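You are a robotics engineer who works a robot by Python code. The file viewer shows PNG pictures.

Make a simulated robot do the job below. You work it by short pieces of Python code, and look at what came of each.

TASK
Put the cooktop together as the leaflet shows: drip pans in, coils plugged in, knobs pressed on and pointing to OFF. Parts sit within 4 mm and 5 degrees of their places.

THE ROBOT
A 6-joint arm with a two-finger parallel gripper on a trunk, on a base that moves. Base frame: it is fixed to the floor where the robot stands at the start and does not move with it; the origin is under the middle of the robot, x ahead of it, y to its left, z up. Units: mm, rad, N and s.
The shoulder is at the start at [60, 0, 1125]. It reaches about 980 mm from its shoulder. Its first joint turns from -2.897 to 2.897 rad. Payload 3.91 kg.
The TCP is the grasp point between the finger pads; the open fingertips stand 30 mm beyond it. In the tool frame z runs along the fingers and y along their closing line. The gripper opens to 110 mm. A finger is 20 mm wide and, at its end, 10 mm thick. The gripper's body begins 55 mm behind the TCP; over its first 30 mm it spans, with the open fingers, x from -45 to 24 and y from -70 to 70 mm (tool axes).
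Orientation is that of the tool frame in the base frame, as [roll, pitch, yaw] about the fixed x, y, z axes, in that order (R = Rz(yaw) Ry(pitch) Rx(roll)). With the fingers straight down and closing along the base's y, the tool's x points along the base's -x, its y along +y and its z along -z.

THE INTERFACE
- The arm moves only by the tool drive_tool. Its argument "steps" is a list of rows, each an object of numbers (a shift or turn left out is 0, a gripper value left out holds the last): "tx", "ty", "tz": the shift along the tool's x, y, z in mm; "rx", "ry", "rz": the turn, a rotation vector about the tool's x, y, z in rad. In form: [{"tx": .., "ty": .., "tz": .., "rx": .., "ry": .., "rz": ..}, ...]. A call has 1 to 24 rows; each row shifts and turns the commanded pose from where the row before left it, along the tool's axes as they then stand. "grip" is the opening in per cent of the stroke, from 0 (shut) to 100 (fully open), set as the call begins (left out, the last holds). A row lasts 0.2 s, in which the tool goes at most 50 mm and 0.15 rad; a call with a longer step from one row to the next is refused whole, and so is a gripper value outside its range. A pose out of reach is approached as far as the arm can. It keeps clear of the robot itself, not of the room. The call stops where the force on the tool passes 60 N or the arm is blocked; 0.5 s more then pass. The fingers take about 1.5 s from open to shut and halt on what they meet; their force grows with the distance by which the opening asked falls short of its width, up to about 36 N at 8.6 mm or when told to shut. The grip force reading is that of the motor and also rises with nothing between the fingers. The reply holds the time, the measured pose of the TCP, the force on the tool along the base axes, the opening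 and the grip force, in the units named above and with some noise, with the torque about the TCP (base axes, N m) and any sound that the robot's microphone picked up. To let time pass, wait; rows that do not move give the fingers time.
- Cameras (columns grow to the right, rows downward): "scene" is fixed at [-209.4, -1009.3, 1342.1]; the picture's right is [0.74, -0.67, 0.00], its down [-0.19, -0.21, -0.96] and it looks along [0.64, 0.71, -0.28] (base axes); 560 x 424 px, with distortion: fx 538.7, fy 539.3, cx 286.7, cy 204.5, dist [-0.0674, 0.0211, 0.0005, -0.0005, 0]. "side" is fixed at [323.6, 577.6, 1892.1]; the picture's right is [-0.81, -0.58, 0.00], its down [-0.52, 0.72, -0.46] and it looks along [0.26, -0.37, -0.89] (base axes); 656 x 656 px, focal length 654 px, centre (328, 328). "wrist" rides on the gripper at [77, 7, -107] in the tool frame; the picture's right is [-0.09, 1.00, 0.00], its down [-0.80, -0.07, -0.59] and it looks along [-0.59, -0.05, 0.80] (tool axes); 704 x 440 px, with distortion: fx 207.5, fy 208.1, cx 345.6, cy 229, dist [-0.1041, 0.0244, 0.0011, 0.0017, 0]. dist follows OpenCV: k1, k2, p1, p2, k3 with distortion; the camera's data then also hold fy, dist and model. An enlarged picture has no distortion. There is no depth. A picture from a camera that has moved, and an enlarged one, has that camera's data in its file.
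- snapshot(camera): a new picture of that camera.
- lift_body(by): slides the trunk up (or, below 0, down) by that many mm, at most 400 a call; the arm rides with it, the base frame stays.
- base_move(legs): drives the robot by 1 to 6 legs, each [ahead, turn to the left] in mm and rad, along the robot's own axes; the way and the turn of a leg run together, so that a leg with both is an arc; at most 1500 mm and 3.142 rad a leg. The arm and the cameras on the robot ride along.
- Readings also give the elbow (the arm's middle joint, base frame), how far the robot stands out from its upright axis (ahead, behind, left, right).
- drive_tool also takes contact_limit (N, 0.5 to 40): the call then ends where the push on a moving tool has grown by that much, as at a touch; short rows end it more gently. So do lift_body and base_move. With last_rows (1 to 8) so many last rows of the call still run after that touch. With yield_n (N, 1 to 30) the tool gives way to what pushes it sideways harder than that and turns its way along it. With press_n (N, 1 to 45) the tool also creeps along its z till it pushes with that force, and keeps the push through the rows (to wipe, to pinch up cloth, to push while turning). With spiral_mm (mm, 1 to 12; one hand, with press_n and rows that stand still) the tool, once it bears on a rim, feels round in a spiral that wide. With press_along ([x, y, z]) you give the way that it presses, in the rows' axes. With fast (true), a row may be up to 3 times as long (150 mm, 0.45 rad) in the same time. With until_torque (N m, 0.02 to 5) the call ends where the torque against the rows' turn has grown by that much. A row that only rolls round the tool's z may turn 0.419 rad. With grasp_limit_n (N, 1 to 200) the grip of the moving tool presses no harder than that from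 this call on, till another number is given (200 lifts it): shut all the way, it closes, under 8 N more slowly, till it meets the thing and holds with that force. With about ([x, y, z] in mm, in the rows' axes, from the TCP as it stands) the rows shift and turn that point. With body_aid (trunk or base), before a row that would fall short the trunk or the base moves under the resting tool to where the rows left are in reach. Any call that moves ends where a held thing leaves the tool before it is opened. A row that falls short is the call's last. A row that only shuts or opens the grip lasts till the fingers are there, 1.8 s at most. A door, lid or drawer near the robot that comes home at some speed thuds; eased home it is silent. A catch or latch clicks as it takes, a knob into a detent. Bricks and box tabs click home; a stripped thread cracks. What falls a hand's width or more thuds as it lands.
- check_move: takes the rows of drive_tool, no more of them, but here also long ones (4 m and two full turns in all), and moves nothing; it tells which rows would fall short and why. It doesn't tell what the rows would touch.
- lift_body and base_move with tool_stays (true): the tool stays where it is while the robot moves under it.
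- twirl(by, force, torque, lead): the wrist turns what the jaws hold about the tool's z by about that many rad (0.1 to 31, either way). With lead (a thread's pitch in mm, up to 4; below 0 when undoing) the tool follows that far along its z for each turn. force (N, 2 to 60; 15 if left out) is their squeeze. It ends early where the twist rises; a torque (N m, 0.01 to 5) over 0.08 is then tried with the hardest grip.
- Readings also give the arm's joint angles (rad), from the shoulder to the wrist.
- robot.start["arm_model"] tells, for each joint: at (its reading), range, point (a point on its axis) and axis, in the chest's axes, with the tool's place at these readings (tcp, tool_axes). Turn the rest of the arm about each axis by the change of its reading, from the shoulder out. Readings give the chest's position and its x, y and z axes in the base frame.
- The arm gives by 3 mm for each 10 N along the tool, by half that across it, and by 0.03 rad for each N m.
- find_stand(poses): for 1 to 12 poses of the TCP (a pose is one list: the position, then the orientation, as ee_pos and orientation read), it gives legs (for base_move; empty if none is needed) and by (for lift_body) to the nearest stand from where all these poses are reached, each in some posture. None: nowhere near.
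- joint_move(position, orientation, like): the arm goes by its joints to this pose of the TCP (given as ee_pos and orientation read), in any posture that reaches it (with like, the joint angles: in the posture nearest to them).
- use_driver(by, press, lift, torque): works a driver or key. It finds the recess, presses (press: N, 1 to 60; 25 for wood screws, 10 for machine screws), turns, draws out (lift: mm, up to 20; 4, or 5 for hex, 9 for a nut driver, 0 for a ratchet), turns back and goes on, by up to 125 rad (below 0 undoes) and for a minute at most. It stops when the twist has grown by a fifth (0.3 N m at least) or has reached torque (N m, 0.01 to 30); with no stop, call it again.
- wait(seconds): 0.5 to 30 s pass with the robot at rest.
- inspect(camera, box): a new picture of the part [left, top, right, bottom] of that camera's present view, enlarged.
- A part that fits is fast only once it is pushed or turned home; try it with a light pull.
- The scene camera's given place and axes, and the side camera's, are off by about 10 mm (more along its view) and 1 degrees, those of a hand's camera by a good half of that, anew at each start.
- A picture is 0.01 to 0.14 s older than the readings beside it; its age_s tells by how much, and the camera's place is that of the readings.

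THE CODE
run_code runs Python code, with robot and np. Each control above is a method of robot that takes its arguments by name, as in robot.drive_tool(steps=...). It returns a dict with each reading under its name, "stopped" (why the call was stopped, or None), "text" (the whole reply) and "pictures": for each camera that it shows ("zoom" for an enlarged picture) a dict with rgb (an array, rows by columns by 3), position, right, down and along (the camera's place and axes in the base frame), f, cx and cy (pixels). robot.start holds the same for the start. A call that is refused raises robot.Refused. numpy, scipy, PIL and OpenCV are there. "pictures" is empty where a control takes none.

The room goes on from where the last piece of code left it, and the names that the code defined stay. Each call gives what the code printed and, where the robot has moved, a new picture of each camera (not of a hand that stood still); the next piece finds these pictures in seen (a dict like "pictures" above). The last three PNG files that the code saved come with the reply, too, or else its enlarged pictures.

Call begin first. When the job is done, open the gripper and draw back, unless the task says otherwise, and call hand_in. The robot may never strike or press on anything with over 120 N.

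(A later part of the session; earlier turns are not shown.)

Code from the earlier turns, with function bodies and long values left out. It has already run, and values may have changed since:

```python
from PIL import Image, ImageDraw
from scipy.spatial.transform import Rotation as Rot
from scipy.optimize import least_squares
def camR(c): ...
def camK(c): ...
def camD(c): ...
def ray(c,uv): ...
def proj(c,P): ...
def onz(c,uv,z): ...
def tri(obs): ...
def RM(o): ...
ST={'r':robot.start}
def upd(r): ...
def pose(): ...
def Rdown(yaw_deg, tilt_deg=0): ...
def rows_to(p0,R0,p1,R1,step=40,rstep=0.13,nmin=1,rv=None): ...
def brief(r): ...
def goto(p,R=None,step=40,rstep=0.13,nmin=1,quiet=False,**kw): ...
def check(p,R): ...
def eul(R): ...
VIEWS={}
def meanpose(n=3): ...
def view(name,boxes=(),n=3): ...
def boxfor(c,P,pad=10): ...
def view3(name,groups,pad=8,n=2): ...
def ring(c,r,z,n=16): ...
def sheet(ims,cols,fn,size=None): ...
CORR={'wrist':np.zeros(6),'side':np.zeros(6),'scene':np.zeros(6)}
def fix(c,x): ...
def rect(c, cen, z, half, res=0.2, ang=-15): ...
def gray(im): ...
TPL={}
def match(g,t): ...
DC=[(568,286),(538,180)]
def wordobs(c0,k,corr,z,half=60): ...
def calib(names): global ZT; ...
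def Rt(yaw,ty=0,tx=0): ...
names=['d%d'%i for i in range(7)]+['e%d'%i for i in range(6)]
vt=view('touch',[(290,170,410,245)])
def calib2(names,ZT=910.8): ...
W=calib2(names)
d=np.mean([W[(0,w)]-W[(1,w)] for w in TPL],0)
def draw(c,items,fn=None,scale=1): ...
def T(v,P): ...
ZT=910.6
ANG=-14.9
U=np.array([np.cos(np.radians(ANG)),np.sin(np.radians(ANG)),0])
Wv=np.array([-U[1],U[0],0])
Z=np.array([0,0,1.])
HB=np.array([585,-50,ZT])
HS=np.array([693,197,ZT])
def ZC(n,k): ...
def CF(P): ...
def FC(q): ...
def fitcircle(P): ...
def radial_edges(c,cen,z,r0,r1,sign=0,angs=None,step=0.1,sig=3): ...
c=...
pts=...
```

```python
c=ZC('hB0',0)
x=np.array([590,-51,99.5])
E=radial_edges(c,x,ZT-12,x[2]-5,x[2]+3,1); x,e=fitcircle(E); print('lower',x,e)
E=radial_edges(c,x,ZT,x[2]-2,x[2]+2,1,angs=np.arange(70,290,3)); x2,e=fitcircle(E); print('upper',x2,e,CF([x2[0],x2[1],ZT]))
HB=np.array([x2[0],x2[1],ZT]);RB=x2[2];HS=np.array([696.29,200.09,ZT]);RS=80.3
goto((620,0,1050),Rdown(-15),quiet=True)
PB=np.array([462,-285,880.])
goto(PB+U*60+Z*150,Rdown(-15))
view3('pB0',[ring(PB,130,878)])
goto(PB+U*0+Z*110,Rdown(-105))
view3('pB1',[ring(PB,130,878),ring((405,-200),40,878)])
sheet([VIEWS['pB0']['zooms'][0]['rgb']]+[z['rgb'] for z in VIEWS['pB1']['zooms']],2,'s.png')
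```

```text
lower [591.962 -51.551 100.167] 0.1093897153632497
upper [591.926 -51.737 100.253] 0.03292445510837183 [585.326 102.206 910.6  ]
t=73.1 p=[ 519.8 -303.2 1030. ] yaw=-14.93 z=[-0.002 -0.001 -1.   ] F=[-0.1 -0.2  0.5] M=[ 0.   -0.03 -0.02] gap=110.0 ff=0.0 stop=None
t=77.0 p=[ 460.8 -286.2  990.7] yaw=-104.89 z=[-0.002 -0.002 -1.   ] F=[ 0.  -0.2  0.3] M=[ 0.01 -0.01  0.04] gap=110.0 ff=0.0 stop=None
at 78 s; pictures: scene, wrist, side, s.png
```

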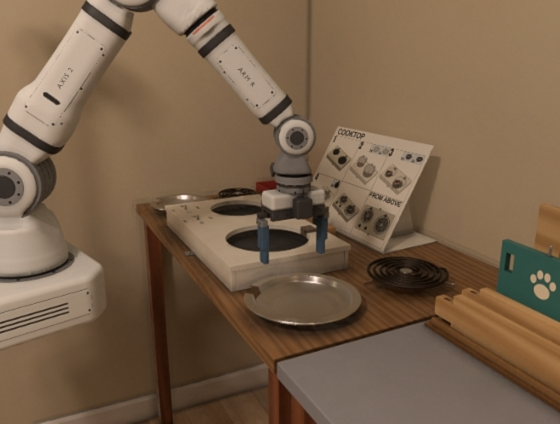

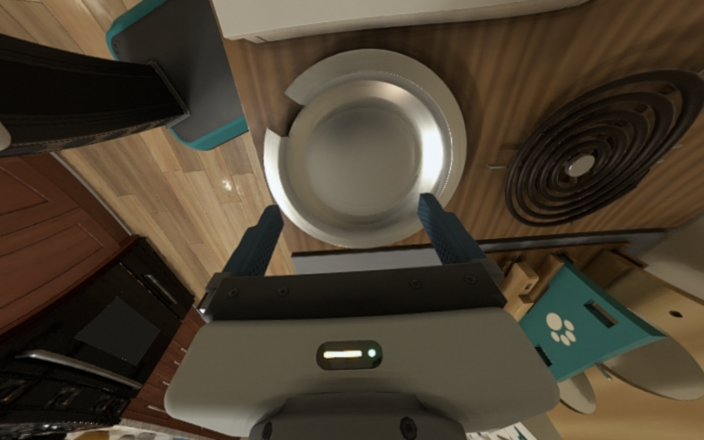

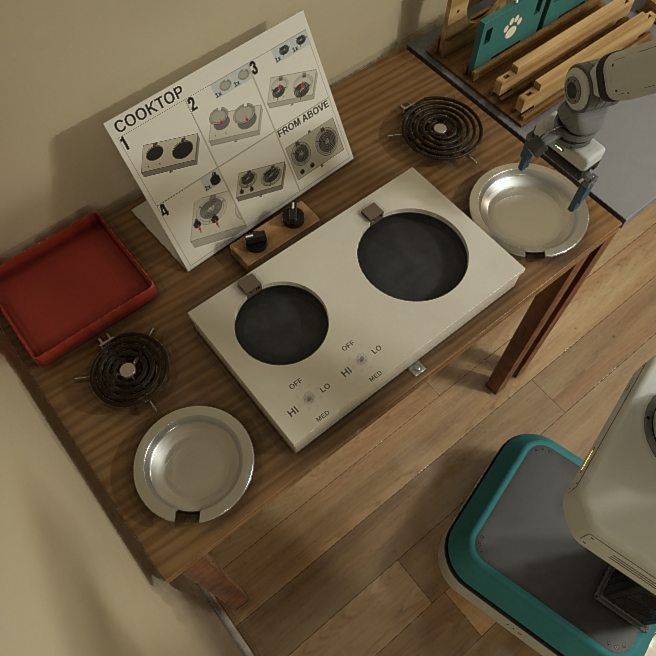

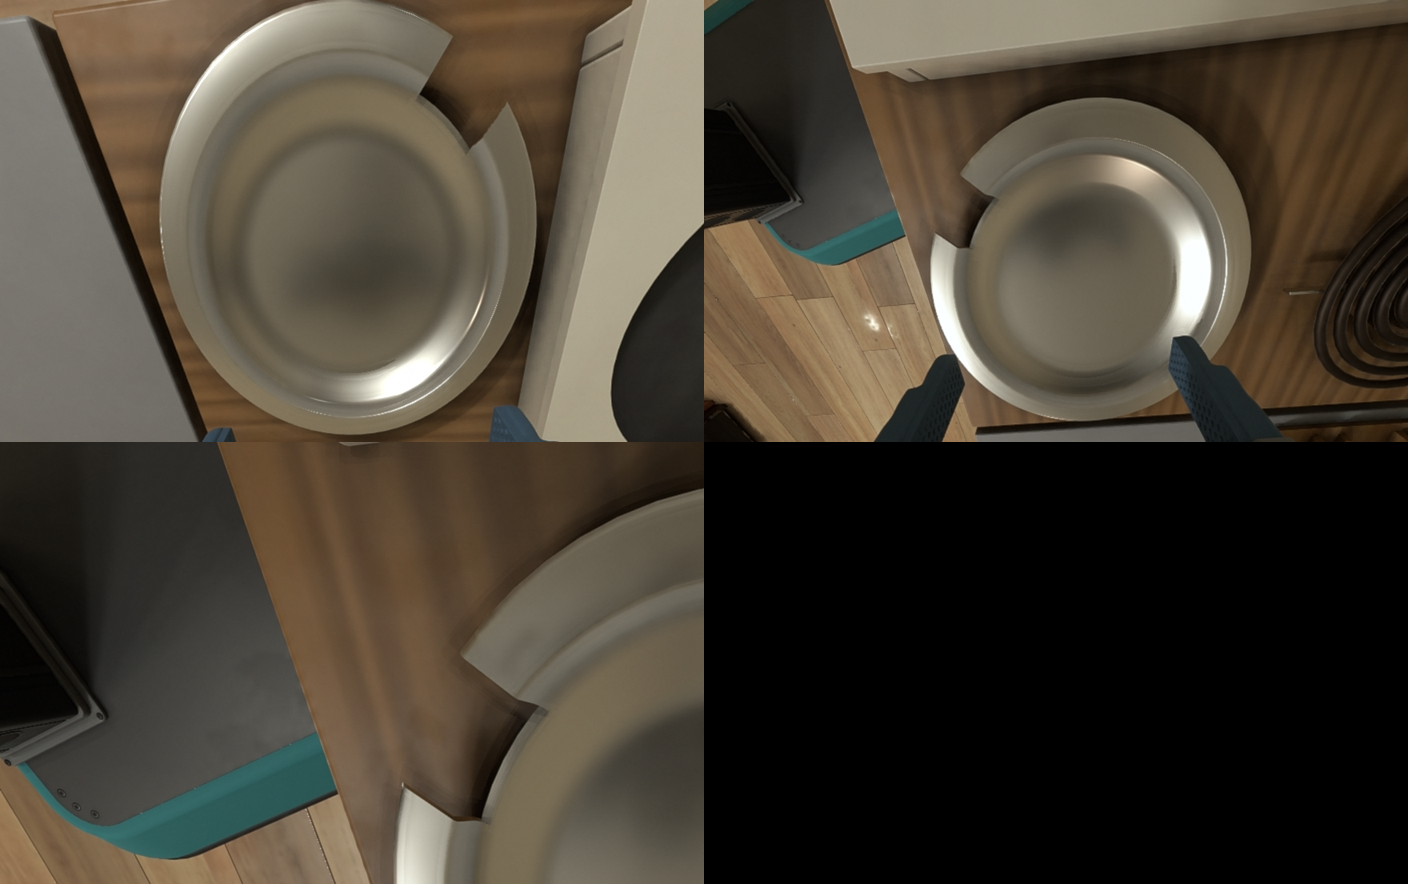

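```python
c0=ZC('pB0',0);c1=ZC('pB1',0);c2=ZC('pB1',1)
for k,a,b in [('outA',(451,37),(403,785-442)),('outB',(508,102),(461,655-442)),('inA',(429,78),(455,820-442)),('inB',(485,134),(518,699-442)),('lowA',(417,99),(484,822-442)),('lowB',(469,154),(544,711-442))]:
    print(k,tri([(c0,a),(c2,b)]))
print('table corner',tri([(c0,(54,12)),(c1,(976-704,428))]))
goto(PB+U*-30+Wv*30+Z*70,Rdown(-105))
v=view3('pB2',[ring((408,-205),30,878)])
z=robot.inspect(camera='scene',box=[235,265,305,320])['pictures']['zoom']; zs_pan=z
sheet([v['zooms'][0]['rgb'],z['rgb']],2,'s.png')
```

```text
outA (array([ 400.081, -214.521,  876.061]), [0.1, 0.1])
outB (array([ 432.081, -192.79 ,  877.715]), [0.5, 0.5])
inA (array([ 409.934, -227.726,  877.79 ]), [0.2, 0.2])
inB (array([ 440.902, -206.094,  878.172]), [1.4, 1.4])
lowA (array([ 413.746, -232.896,  864.66 ]), [0.1, 0.1])
lowB (array([ 445.323, -212.099,  867.87 ]), [0.1, 0.1])
table corner (array([ 325.644, -391.741,  859.11 ]), [3.1, 3.1])
t=78.8 p=[ 440.5 -248.2  950.8] yaw=-104.89 z=[ 0.005  0.005 -1.   ] F=[ 0.3  0.2 -0.4] M=[ 0.   -0.01  0.03] gap=110.0 ff=0.0 stop=None
at 80 s; pictures: scene, wrist, side, s.png
```

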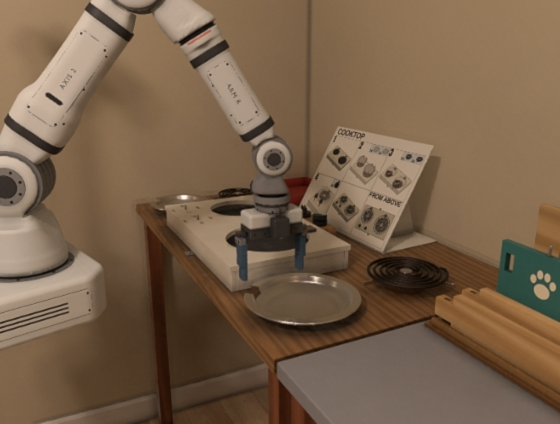

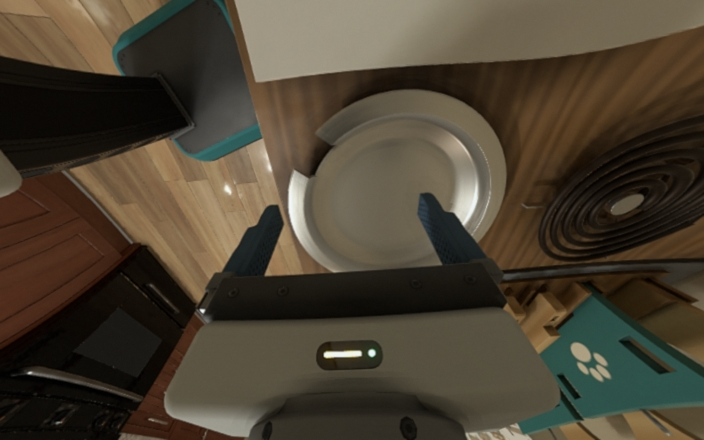

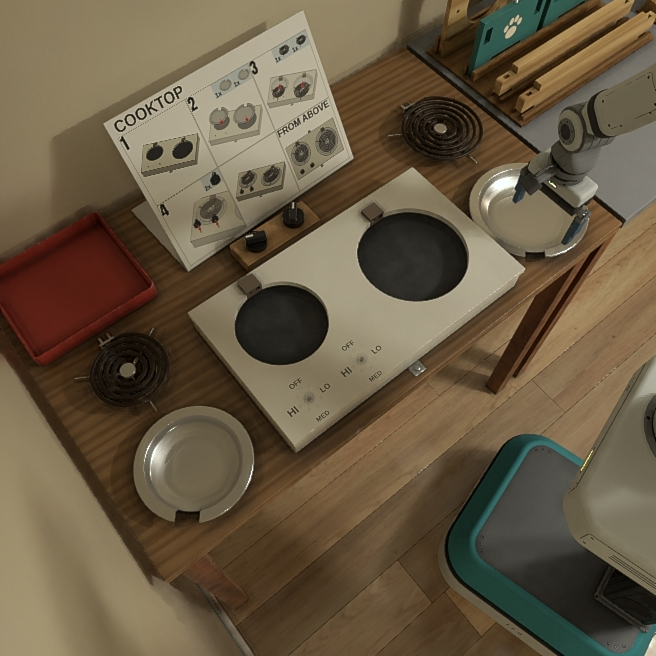

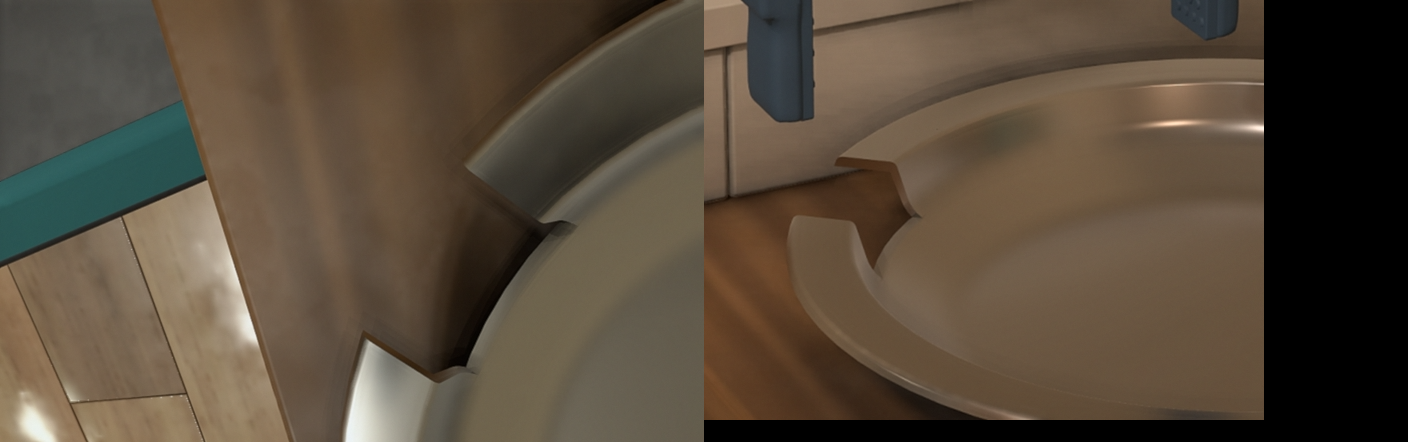

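```python
def rimfit(cams,cen,z,r,w=5,sign=-1,angs=None,freez=True,it=3):
    x=np.array([cen[0],cen[1],z,r],float)
    for k in range(it):
        obs=[]
        for c in cams:
            E=radial_edges(c,x,x[2],x[3]-w,x[3]+w,sign,angs=angs); obs.append((c,proj(c,E)))
        def f(y):
            return np.concatenate([np.linalg.norm(onz(c,uv,y[2] if freez else z)[:,:2]-y[:2],axis=1)-y[3] for c,uv in obs])
        s=least_squares(f,x,loss='cauchy',f_scale=0.3); x=s.x; w=max(2,w*0.6)
    return x,np.median(np.abs(s.fun))
x,e=rimfit([c0,c1],(473,-293),877,112,w=8);print(x,e)
PBc=x
sheet([draw(c,[(ring(x,x[3],x[2],90),'red','p'),(ring(x,x[3]-17,x[2]+1,60),'yellow','p')]) for c in (c0,c1)],2,'s.png')
nA=onz(c0,[(451,37),(508,102)],x[2]);nB=onz(c2,[(403,785-442),(461,655-442)],x[2]);print(nA,nB)
m=(nA.mean(0)+nB.mean(0))/2-x[:3];print('notch dir',np.degrees(np.arctan2(m[1],m[0])),np.linalg.norm(nA[0]-nA[1]))
zc=[robot.inspect(camera='side',box=b)['pictures']['zoom'] for b in ([275,325,395,445],[220,260,340,380],[345,185,475,315])]
# side camera fit: words + hole rims
CORR['side']=np.zeros(6)
obs=[]
for k in (0,1):
    DC[k]=np.mean([W[(k,w)] for w in TPL],0)
    o=wordobs(zc[0],k,np.zeros(6),898,half=55); obs+=o
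print([(o[0],round(o[3],2)) for o in obs])
sheet([z['rgb'] for z in zc[1:]],2,'s2.png')
```

```text
[ 478.84  -296.124  878.391  113.24 ] 0.24332788088182156
[[ 400.305 -214.959  878.391]
 [ 431.716 -192.646  878.391]] [[ 401.115 -214.496  878.391]
 [ 432.658 -193.149  878.391]]
notch dir 124.05387197007491 38.52911376558303
[((0, 'OFF'), 0.94), ((0, 'LO'), 0.96), ((0, 'MED'), 0.95), ((0, 'HI'), 0.98), ((1, 'OFF'), 0.95), ((1, 'LO'), 0.95), ((1, 'MED'), 0.94), ((1, 'HI'), 0.98)]
at 80 s; pictures: s.png, s2.png
```

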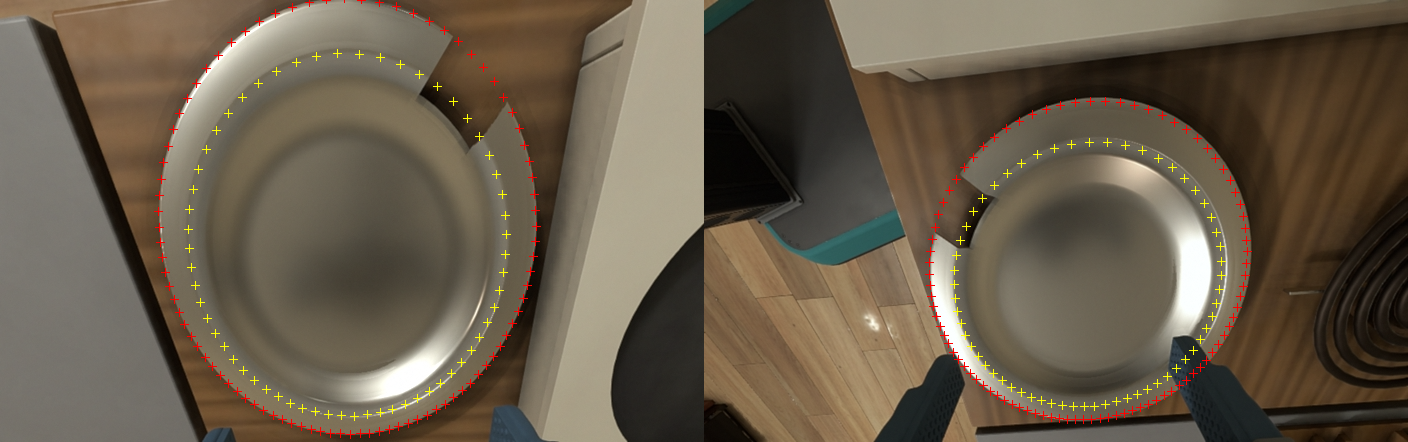

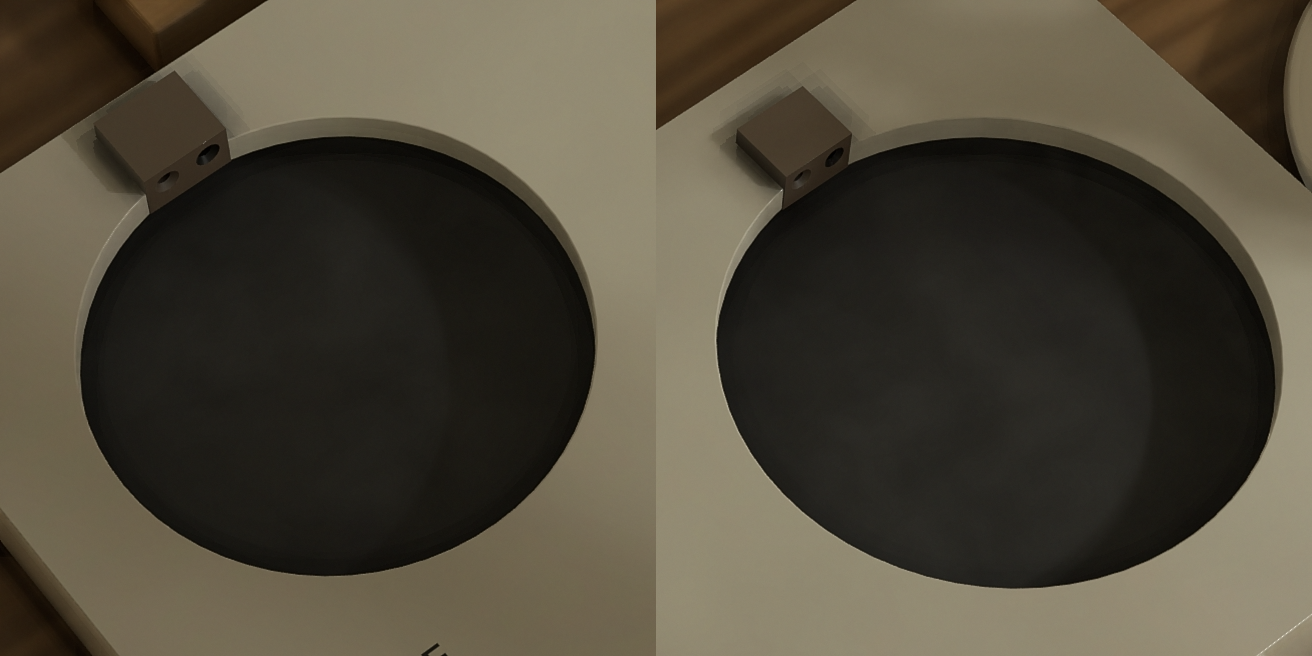

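```python
# socket model in cooktop frame
SK={'B':dict(u=683.7,w=102.5),'S':dict(u=701.0,w=372.5)}
def sockpts(n):
    u,w=SK[n]['u'],SK[n]['w']
    return {k:FC(v) for k,v in dict(h1=(u,w-8,ZT),h2=(u,w+8,ZT),t1=(u,w-16,ZT+8),t2=(u,w+16,ZT+8),b1=(u+28,w-16,ZT+8),b2=(u+28,w+16,ZT+8)).items()}
sobs=[(o[1],o[2],np.r_[W[o[0]],ZT+0.2]) for o in obs]
S_,B_=sockpts('S'),sockpts('B')
for k,uv in dict(h1=(208,154),h2=(168,180.5),t1=(226,129),t2=(145,180),b1=(175,71),b2=(95,124)).items(): sobs.append((zc[1],uv,S_[k]))
for k,uv in dict(h1=(834.5-656,157),h2=(802.5-656,179),t1=(851-656,134),t2=(785-656,177),b1=(802-656,86),b2=(737-656,131)).items(): sobs.append((zc[2],uv,B_[k]))
def camfit(sobs,extra=None):
    def f(x):
        r=[(proj(fix(c,x),P)[0]-uv)/c['f']*np.linalg.norm(P-c['position'])/0.4 for c,uv,P in sobs]
        if extra: r.append(extra(x))
        return np.r_[np.concatenate(r),x[:3]/0.017,x[3:]/np.array([10,10,20])]
    s=least_squares(f,np.zeros(6),x_scale=[.01]*3+[10]*3,loss='soft_l1'); print(s.x,np.round(s.fun[:2*len(sobs)]*0.4,1)); return s.x
CORR['side']=camfit(sobs)
rims=[]
for z_,H,R_ in [(zc[1],HS,RS),(zc[2],HB,RB)]:
    c=fix(z_,'side'); E=radial_edges(c,H,ZT,R_-3,R_+3,1,angs=np.arange(80,170,10)); rims.append((z_,proj(c,E),H,R_))
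ex=lambda x:np.concatenate([(np.linalg.norm(onz(fix(c,x),uv,ZT)[:,:2]-H[:2],axis=1)-R_)/0.6 for c,uv,H,R_ in rims])
CORR['side']=camfit(sobs,ex);print(ex(CORR['side'])*0.6)
GA=np.radians(124.05-180); gd=np.array([np.cos(GA),np.sin(GA),0])
G=np.array([PBc[0],PBc[1],0])+gd*104.5
goto((470,-290,1000),Rdown(-105),quiet=True)
goto(G+Z*1000,Rdown(34.05),grip=40)
zq=[robot.inspect(camera='scene',box=b)['pictures']['zoom'] for b in ([245,190,335,258],[160,185,250,253],[215,225,355,330])]
sheet([z['rgb'] for z in zq],3,'s.png')
```

```text
[ -0.01   -0.006  -0.015   1.348 -19.284  -9.48 ] [ 1.1 -0.   0.4 -0.2  0.4 -0.6  1.2 -0.4 -0.1  0.2 -0.8  0.1 -0.8 -0.2 -0.1  0.  -0.1  0.2 -0.3  0.4 -0.2 -0.1 -0.3  0.9 -0.2 -0.2 -0.5 -0.1  0.1  0.2 -0.2
  0.3  0.6 -0.2  0.6  0.4  0.5 -0.1  0.1 -0.6]
[ -0.009  -0.006  -0.015   1.067 -18.716  -8.647] [ 1.   0.1  0.3 -0.   0.4 -0.4  1.1 -0.2 -0.1  0.4 -0.8  0.2 -0.8 -0.  -0.1  0.2 -0.2  0.3 -0.4  0.4 -0.3 -0.1 -0.4  1.  -0.3 -0.2 -0.7 -0.   0.1  0.3 -0.2
  0.4  0.7 -0.1  0.7  0.4  0.5 -0.1  0.2 -0.5]
[ 0.739  0.541  0.247  0.155  0.164  0.075 -0.014  0.1    0.314  0.359  0.04  -0.079  0.001 -0.02  -0.039  0.243  0.328  0.618]
t=84.8 p=[ 538.9 -382.6  999.5] yaw=34.12 z=[-0.008 -0.002 -1.   ] F=[ 0.3  0.4 -0.1] M=[0.01 0.02 0.02] gap=44.0 ff=0.0 stop=None
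at 85 s; pictures: scene, wrist, side, s.png
```

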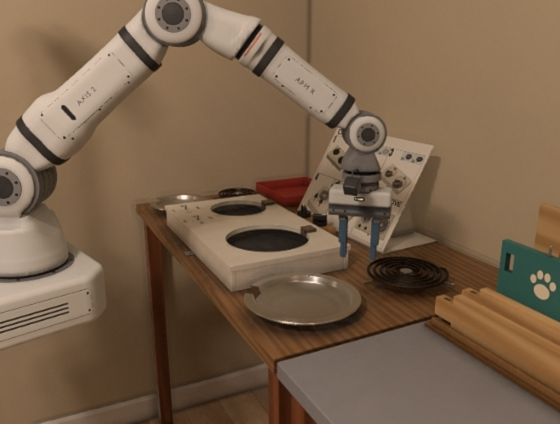

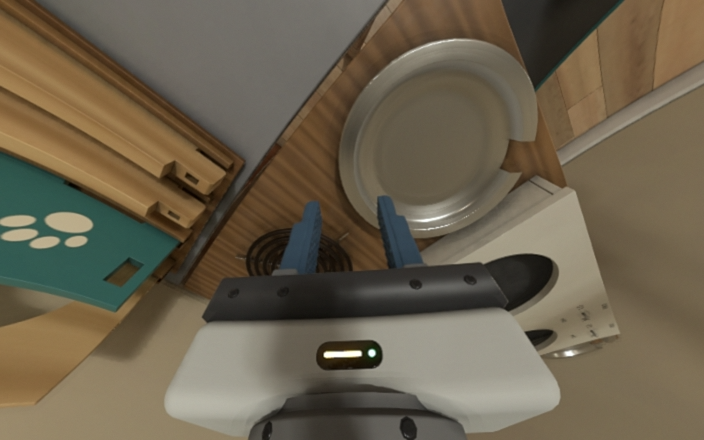

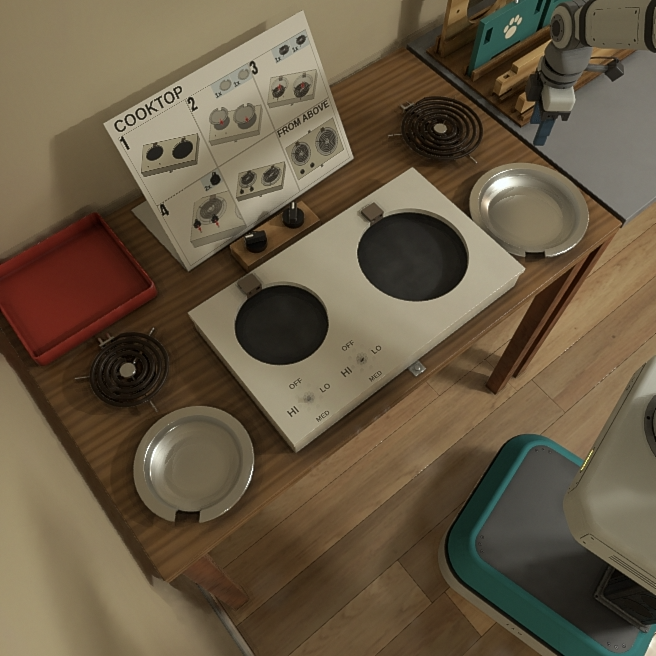

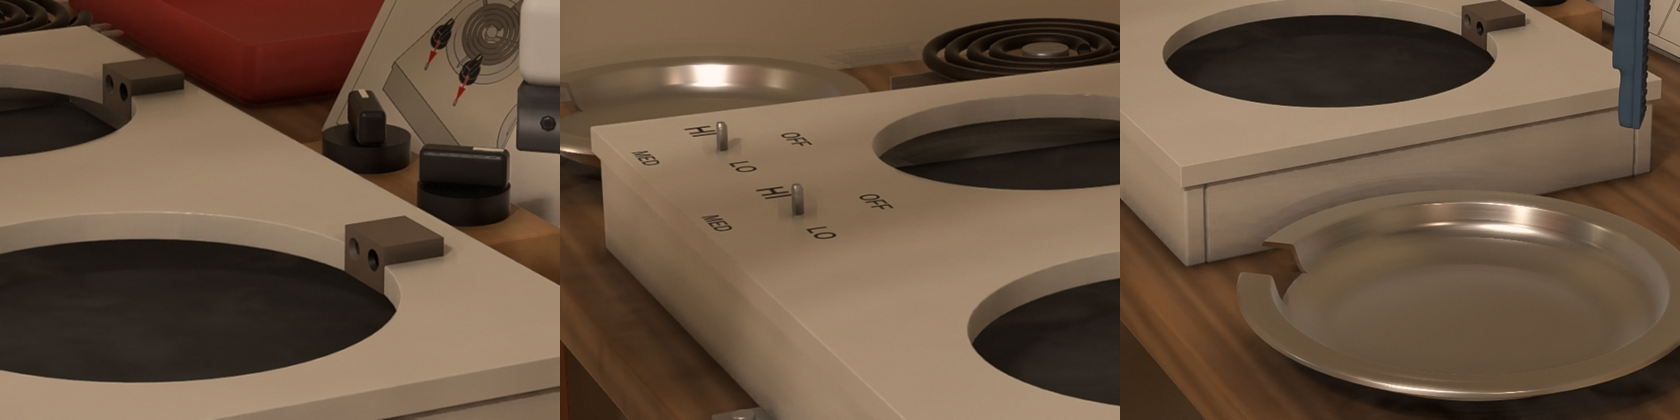

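```python
cobs=[]
for k,uv in dict(h1=(124,91),h2=(110,83),t1=(131,78),t2=(103,63),b1=(184,74),b2=(155,59)).items(): cobs.append((zq[0],uv,S_[k]))
for k,uv in dict(h1=(373.5,260),h2=(355,247.5),t1=(384,247),t2=(345,225),b1=(444,238),b2=(404,216)).items(): cobs.append((zq[0],uv,B_[k]))
for k,uv in {(0,'HI'):(700-560,133),(0,'OFF'):(796-560,139.5),(0,'MED'):(646-560,158),(0,'LO'):(743-560,167),(1,'HI'):(773-560,193.5),(1,'OFF'):(876-560,203),(1,'MED'):(717-560,224),(1,'LO'):(821-560,233)}.items(): cobs.append((zq[1],uv,np.r_[W[k],ZT+0.2]))
def edgeobs(z_,H,R_,angs,corr,sign=1):
    c=fix(z_,corr); E=radial_edges(c,H,ZT,R_-6,R_+6,sign,angs=angs); return (z_,proj(c,E),H,R_)
CORR['scene']=camfit(cobs)
rims=[edgeobs(zq[2],HB,RB,np.arange(150,300,10),'scene')]
CORR['scene']=camfit(cobs,ex)
print(ex(CORR['scene'])*0.6)
cs=fix(zq[2],'scene')
zsd=fix(robot.inspect(camera='side',box=[460,150,600,290])['pictures']['zoom'],'side')
x,e=rimfit([cs,zsd],PBc,878,113.5,w=4,sign=0);print(x,e)
x,e=rimfit([c0,c1,cs,zsd],PBc,878,113.5,w=4,sign=0);print(x,e)
print(tri([(cs,(1240-1120,272)),(c0,(451,37))]),tri([(cs,(1263-1120,241)),(c0,(508,102))]))
sheet([draw(c,[(ring(x,x[3],x[2],60),'red','p')]) for c in (cs,zsd)],2,'s.png')
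```

```text
[  0.008   0.009  -0.004 -10.97    0.533  24.459] [ 0.1  0.3 -0.1  0.2  0.2  0.6 -0.2  0.1  0.5 -0.8  0.2 -1.2 -0.1  0.2 -0.5  0.7 -0.2  0.  -0.2 -0.1  0.1 -0.3  0.2 -0.2 -0.1 -0.6 -0.6  0.2 -0.3  0.4  0.
  0.2  0.4 -0.2 -0.3 -0.3  0.4 -0.1  0.8  0.2]
[ 0.009  0.006 -0.003 -7.638  1.04  25.92 ] [ 0.2  0.2  0.1  0.2  0.3  0.6 -0.   0.1  0.6 -0.9  0.4 -1.3 -0.3  0.1 -0.7  0.6 -0.5 -0.1 -0.4 -0.2 -0.1 -0.4  0.  -0.4 -0.1 -0.5 -0.7  0.3 -0.4  0.5 -0.1
  0.2  0.1 -0.1 -0.5 -0.3  0.1 -0.1  0.4  0.2]
[ 0.458  0.553  0.476  0.129  0.209  0.214 -0.063  0.267 -0.601 -0.181  0.022 -0.1   -0.252 -0.235 -0.048]
[ 475.781 -293.358  879.577  113.44 ] 0.5985310249844531
[ 478.76  -295.998  878.706  113.174] 0.7295645742410528
(array([ 398.74 , -213.44 ,  879.266]), [2.3, 2.3]) (array([ 430.364, -191.431,  879.207]), [2.0, 2.0])
at 85 s; pictures: s.png
```

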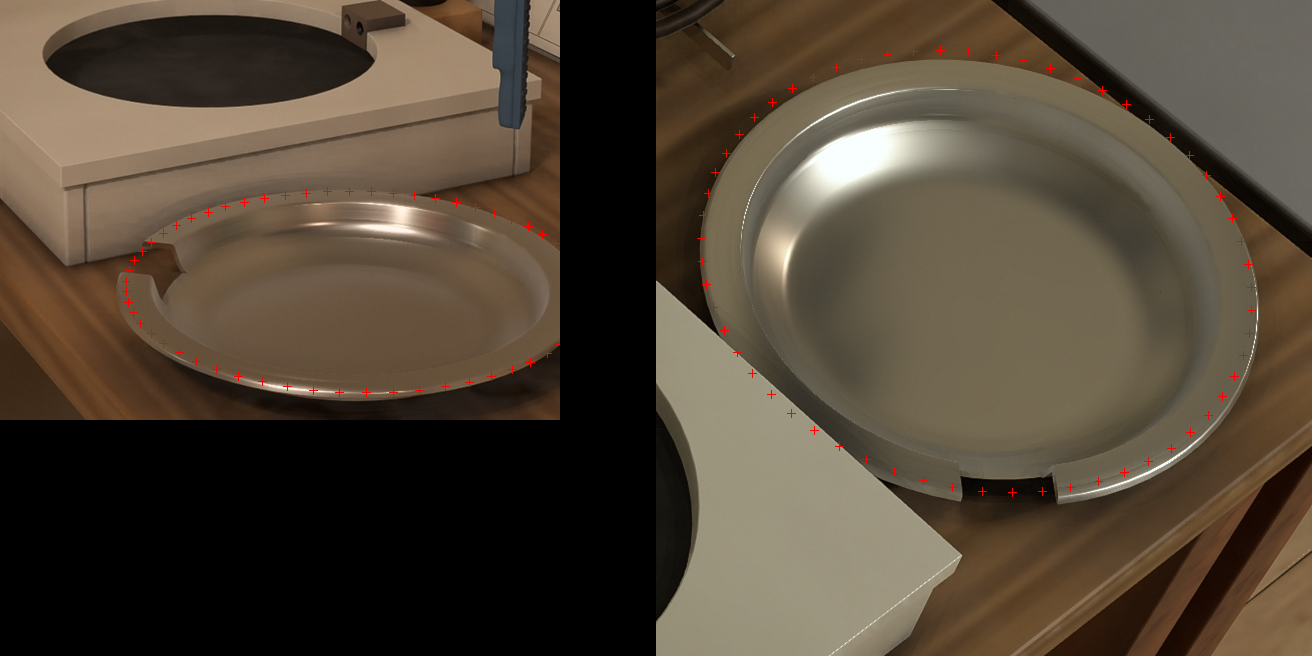

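```python
def settle(p,R,n=2,tol=0.4,**kw):
    for i in range(n):
        r=upd(robot.wait(seconds=0.5)); p0,R0=pose()
        if np.linalg.norm(p0-p)<tol and np.linalg.norm(Rot.from_matrix(R0.T@R).as_rotvec())<0.003: break
        r=goto(p,R,quiet=True,**kw)
    r=upd(robot.wait(seconds=0.5)); brief(r); return r
RG=Rdown(34.05)
goto(G+Z*920,RG,step=25)
settle(G+Z*920,RG)
v=view('gB',[(280,130,420,260),(300,20,704,280)])
c=ZC('gB',1)
x,e=rimfit([c],PBc,878.4,113.5,w=4,sign=0,freez=False);print(x,e)
sheet([draw(ZC('gB',0),[(ring(PBc,113.4,878.4,180),'red','p'),(ring(PBc,96.5,879,180),'yellow','p')]),draw(c,[(ring(x,x[3],878.4,90),'red','p')])],2,'s.png')
```

```text
t=86.2 p=[ 537.2 -382.   919.7] yaw=34.24 z=[ 0.005 -0.001 -1.   ] F=[ 0.5 -0.5  0.2] M=[0.   0.01 0.01] gap=44.0 ff=0.1 stop=None
t=88.9 p=[ 536.6 -382.2  919.8] yaw=33.72 z=[ 0.002  0.001 -1.   ] F=[1.3 0.4 0.5] M=[0.02 0.   0.  ] gap=44.0 ff=0.1 stop=None
[ 480.637 -289.514  889.078  119.486] 0.7691515994181088
at 90 s; pictures: scene, wrist, side, s.png
```

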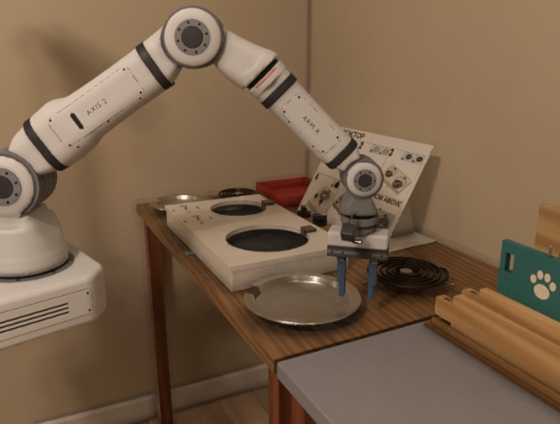

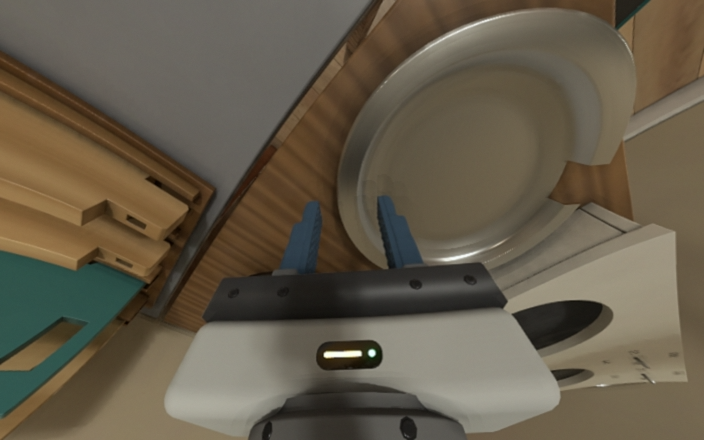

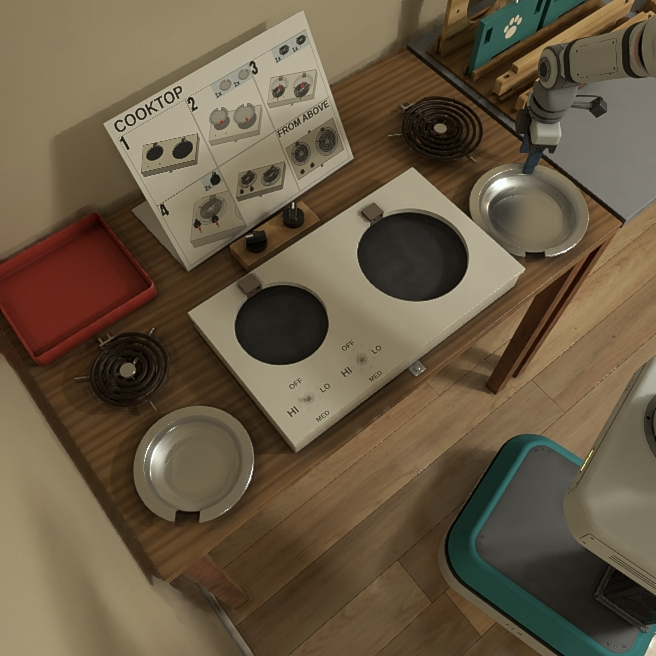

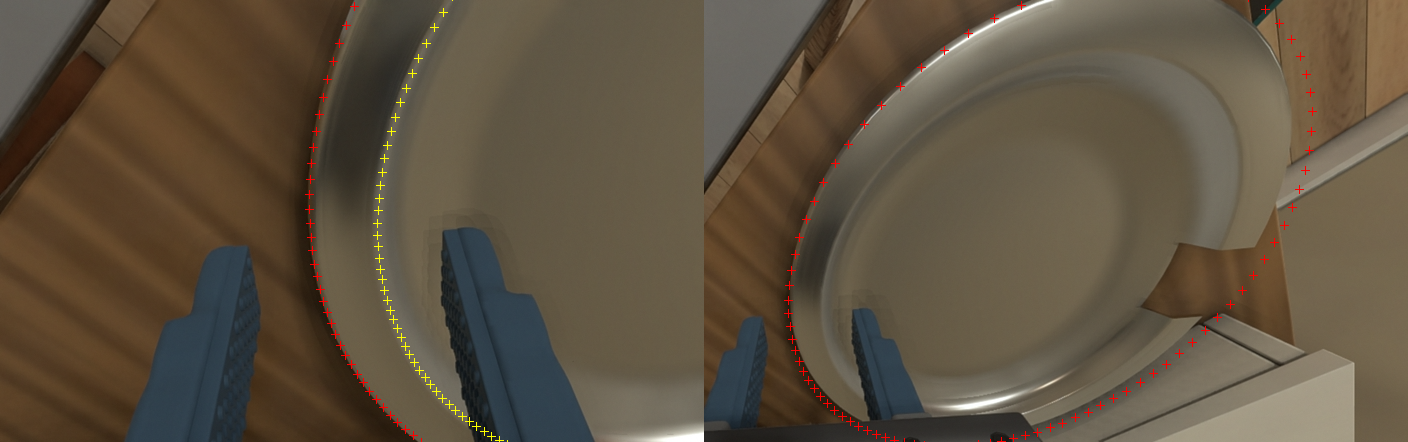

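```python
def hold(n=5,**kw):
    r=upd(robot.drive_tool(steps=[{}]*n,**kw)); brief(r); return r
hold(3,grip=28)
r=goto(G+Z*902.5,RG,step=4,contact_limit=5)
F0=upd(robot.wait(seconds=1)); print(F0['mean force'],F0['moment'],F0['ee_pos'])
hold(8,grip=0)
r=upd(robot.wait(seconds=1)); brief(r);print(r['mean force'])
za=robot.inspect(camera='scene',box=[240,255,380,340])['pictures']['zoom']
p,R=pose()
goto(p+Z*12,R,step=2)
r=upd(robot.wait(seconds=2)); brief(r);print(r['mean force'])
zb=robot.inspect(camera='scene',box=[240,255,380,340])['pictures']['zoom']
v=view('gB1',[(290,160,410,250)])
sheet([za['rgb'],zb['rgb'],v['zooms'][0]['rgb']],3,'s.png')
```

```text
t=91.5 p=[ 536.7 -382.2  919.5] yaw=33.72 z=[ 0.002  0.001 -1.   ] F=[0.3 0.8 0.5] M=[-0.02  0.    0.01] gap=31.2 ff=0.1 stop=None
t=92.8 p=[ 537.1 -385.4  905.5] yaw=34.07 z=[ 0.001  0.    -1.   ] F=[ 0.6 -1.2 -0.2] M=[ 0.01 -0.01  0.01] gap=31.2 ff=0.0 stop=None
[-0.02, -0.11, -0.23] [0.02, 0.01, -0.03] [537.0, -385.4, 905.9]
t=95.8 p=[ 537.6 -385.4  904.9] yaw=34.18 z=[-0.004 -0.002 -1.   ] F=[-0.7  0.3  1.3] M=[ 0.13  0.11 -0.03] gap=19.8 ff=35.7 stop=None
t=96.8 p=[ 537.6 -385.3  904.9] yaw=34.18 z=[-0.004 -0.002 -1.   ] F=[ 0.5 -0.3  1.5] M=[ 0.11  0.12 -0.01] gap=19.8 ff=36.0 stop=None
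[0.68, -0.25, 1.79]
t=98.2 p=[ 536.2 -385.1  914.9] yaw=34.24 z=[ 0.002 -0.007 -1.   ] F=[-0.1  0.1 -1.7] M=[-0.11 -0.1  -0.03] gap=19.4 ff=35.9 stop=None
t=100.2 p=[ 536.4 -385.   915. ] yaw=34.24 z=[ 0.002 -0.007 -1.   ] F=[-0.2 -1.1 -1.9] M=[-0.1  -0.14 -0.01] gap=19.4 ff=35.9 stop=None
[0.08, 0.0, -1.3]
at 102 s; pictures: scene, wrist, side
```

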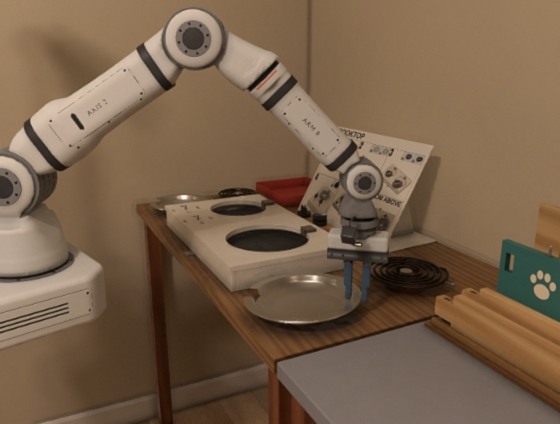

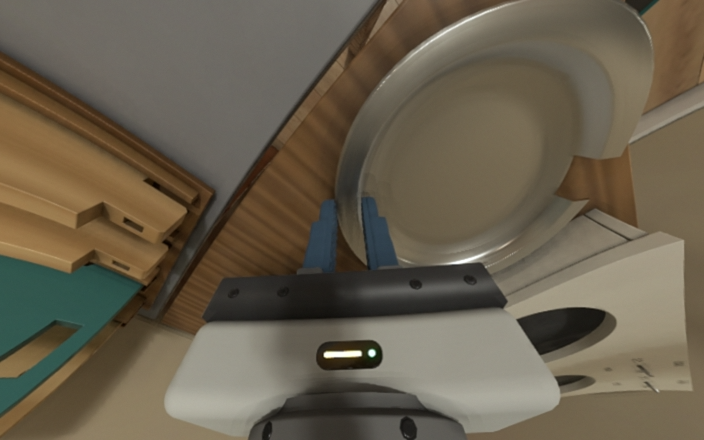

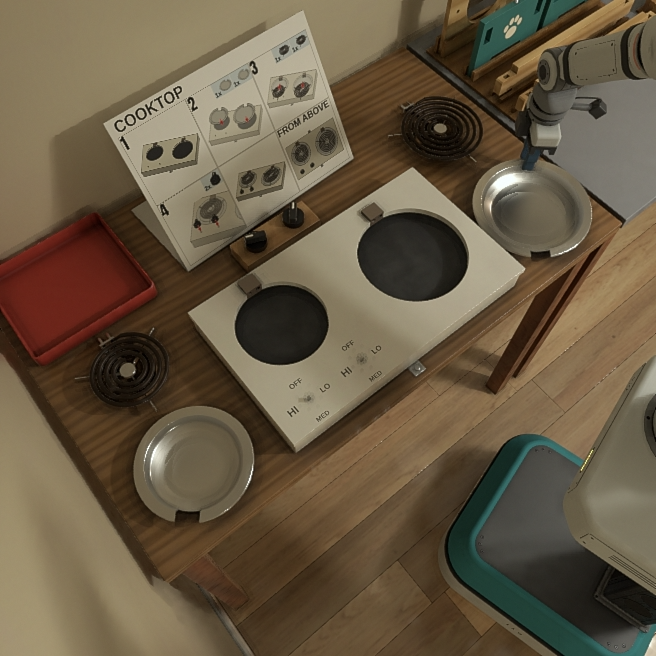

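```python
import os
print(os.getcwd(),[f for f in os.listdir('.') if not f[0].isdigit()])
CNT=[0]
_sheet=sheet
def show(ims,cols=2,size=None):
    CNT[0]+=1; _sheet(ims,cols,'v%03d.png'%CNT[0],size)
show([za['rgb'],zb['rgb'],v['zooms'][0]['rgb']],3)
```

```text
/workdir/runs/start0 ['now.json', '.link', '.new', '.mark', 's.png', 'sB.png', '.shown', 's2.png', 'printed.txt', 'pics', 'sS.png']
at 102 s; pictures: none, as the robot has not moved
```

View /workdir/runs/start0/v001.png

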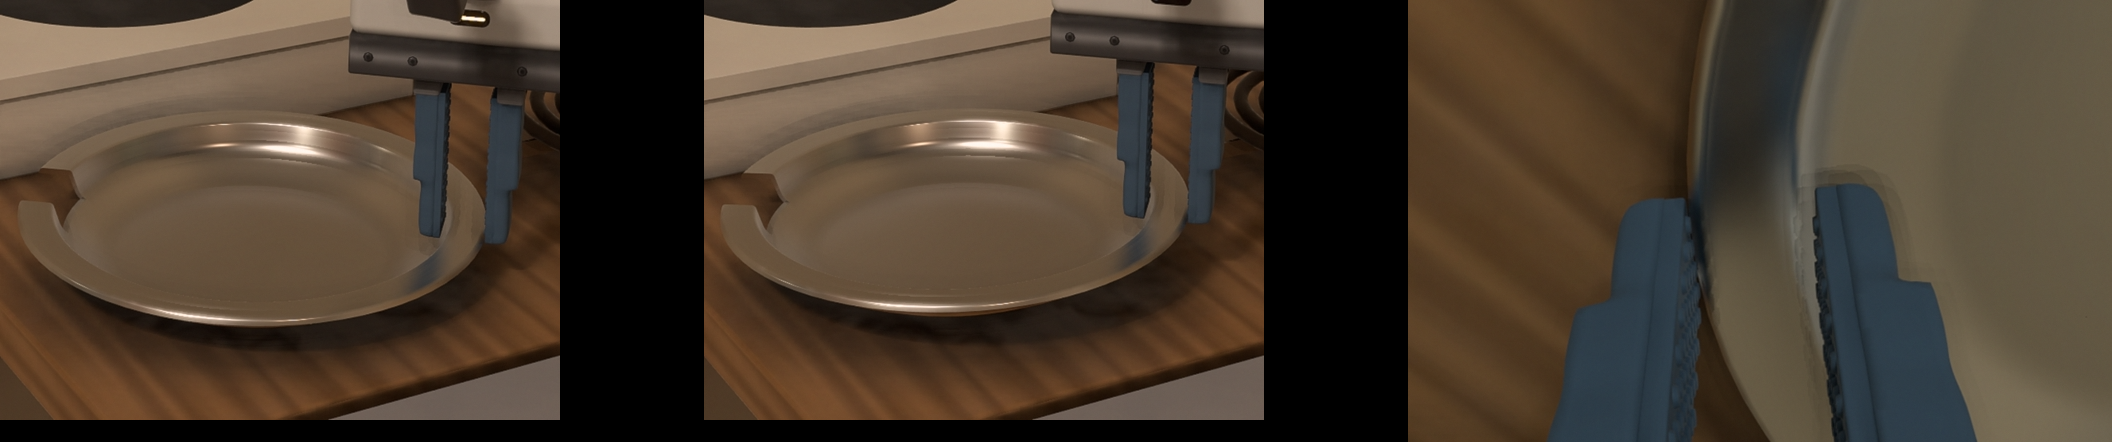

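```python
def mforce(n=6):
    rs=[upd(robot.wait(seconds=0.5)) for i in range(n)]
    return np.mean([r['mean force'] for r in rs],0),np.mean([r['moment'] for r in rs],0)
def zoom(cam,box): return fix(robot.inspect(camera=cam,box=list(box))['pictures']['zoom'],cam)
print(mforce())
z1=zoom('scene',[240,255,380,340])
p,R=pose()
goto(p+Z*10,R,step=2)
z2=zoom('scene',[240,255,380,340])
print(mforce(10)); brief(ST['r'])
z3=zoom('scene',[240,255,380,340])
show([z1['rgb'],z2['rgb'],z3['rgb']],3)
```

```text
(array([ 0.022,  0.048, -1.315]), array([-0.133, -0.077,  0.007]))
t=106.1 p=[ 537.1 -385.7  926.4] yaw=34.24 z=[ 0.003 -0.008 -1.   ] F=[ 0.   0.  -1.5] M=[-0.1  -0.06 -0.01] gap=19.4 ff=35.9 stop=None
(array([-0.036,  0.09 , -1.434]), array([-0.129, -0.073,  0.002]))
t=111.2 p=[ 537.1 -385.5  926.8] yaw=34.24 z=[-0.003 -0.005 -1.   ] F=[-0.5  0.1 -2. ] M=[-0.13 -0.09  0.  ] gap=19.4 ff=36.1 stop=None
at 111 s; pictures: scene, wrist, side, v002.png
```

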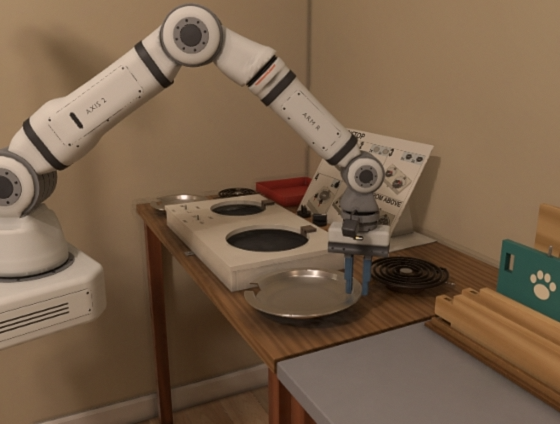

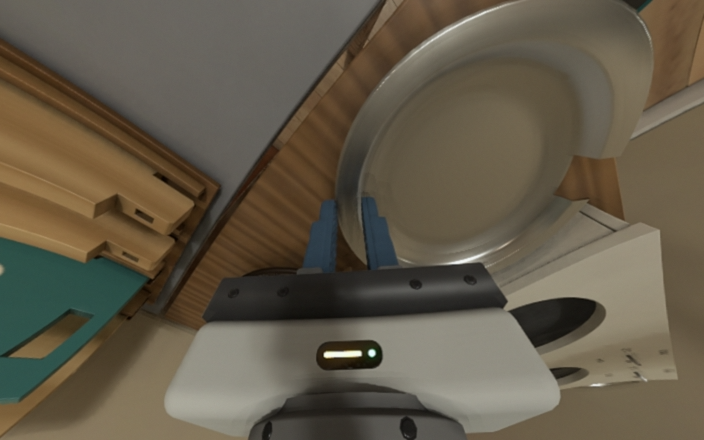

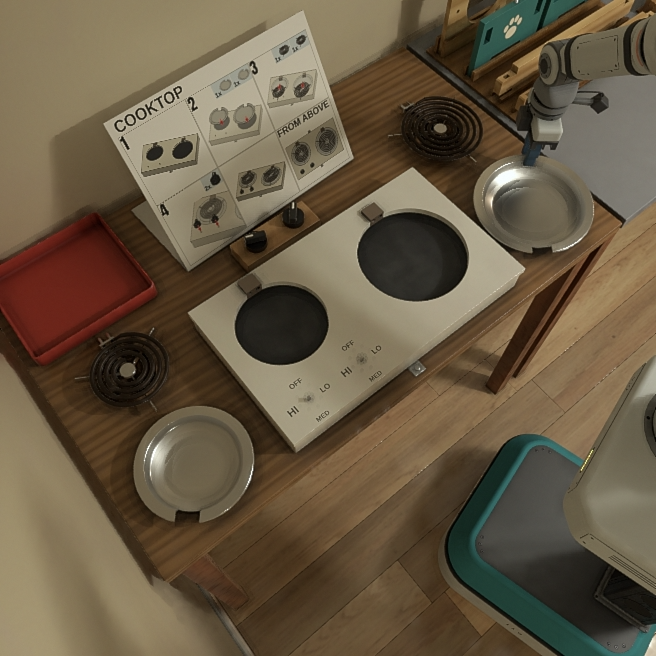

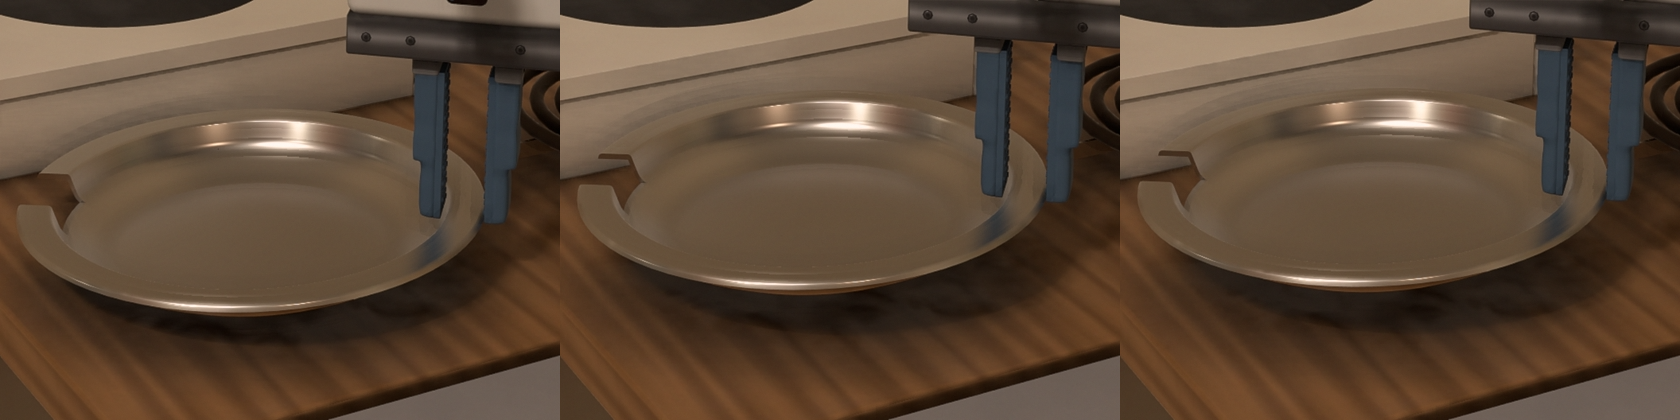

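```python
def path(poses,quiet=False,**kw):
    p0,R0=pose(); rows=[]
    for p,R in poses:
        t=R0.T@(p-p0); rv=Rot.from_matrix(R0.T@R).as_rotvec()
        rows.append(dict(tx=float(t[0]),ty=float(t[1]),tz=float(t[2]),rx=float(rv[0]),ry=float(rv[1]),rz=float(rv[2]))); p0,R0=p,R
    while rows:
        r=upd(robot.drive_tool(steps=rows[:24],**kw)); rows=rows[24:]
        if r['stopped']: break
    if not quiet or r['stopped']: brief(r)
    return r
def carry(off,c1,yaw_by,n,R1=None,**kw):
    # off: point in tool frame; moves that point in a line to c1 while yawing; smooth start and stop
    p0,R0=pose(); c0_=p0+R0@off; P=[]
    for i in range(1,n+1):
        s=i/n; s=s-np.sin(2*np.pi*s)/(2*np.pi)*0.8
        R=Rot.from_euler('z',yaw_by*s,degrees=True).as_matrix()@R0
        P.append((c0_+(np.array(c1)-c0_)*s-R@off,R))
    return path(P,**kw)
def yawof(R): return np.degrees(np.arctan2(-R[0,1],R[1,1]))
p,R=pose()
off=np.array([0,103.5,0.])
carry(off,p+R@off+Z*60,0,12)
p,R=pose(); cen=p+R@off
carry(off,(cen+np.array([HB[0],HB[1],cen[2]]))/2+np.array([10,0,0]),-70,24)
p,R=pose()
carry(off,np.array([HB[0],HB[1],cen[2]]),-104.9-yawof(R),24)
v=view('gB2',[(300,0,704,280),(540,120,680,240)])
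zs=zoom('side',[335,175,485,325]); zn=zoom('scene',[205,170,335,268])
show([v['zooms'][0]['rgb'],v['zooms'][1]['rgb'],zs['rgb'],zn['rgb']],2)
```

```text
t=114.0 p=[ 536.7 -384.   986.7] yaw=34.24 z=[-0.003 -0.005 -1.   ] F=[ 0.3  0.8 -0.6] M=[-0.12 -0.13  0.  ] gap=19.4 ff=35.8 stop=None
t=119.0 p=[ 483.7 -259.3  986.8] yaw=-35.50 z=[-0.005  0.008 -1.   ] F=[-1.2  0.  -1.9] M=[-0.12  0.07 -0.01] gap=19.4 ff=36.5 stop=None
t=124.3 p=[494.2 -25.1 984.9] yaw=-104.83 z=[ 0.003  0.001 -1.   ] F=[-0.5 -0.7 -2. ] M=[-0.01  0.15  0.  ] gap=19.4 ff=36.9 stop=None
at 126 s; pictures: scene, wrist, side, v003.png
```

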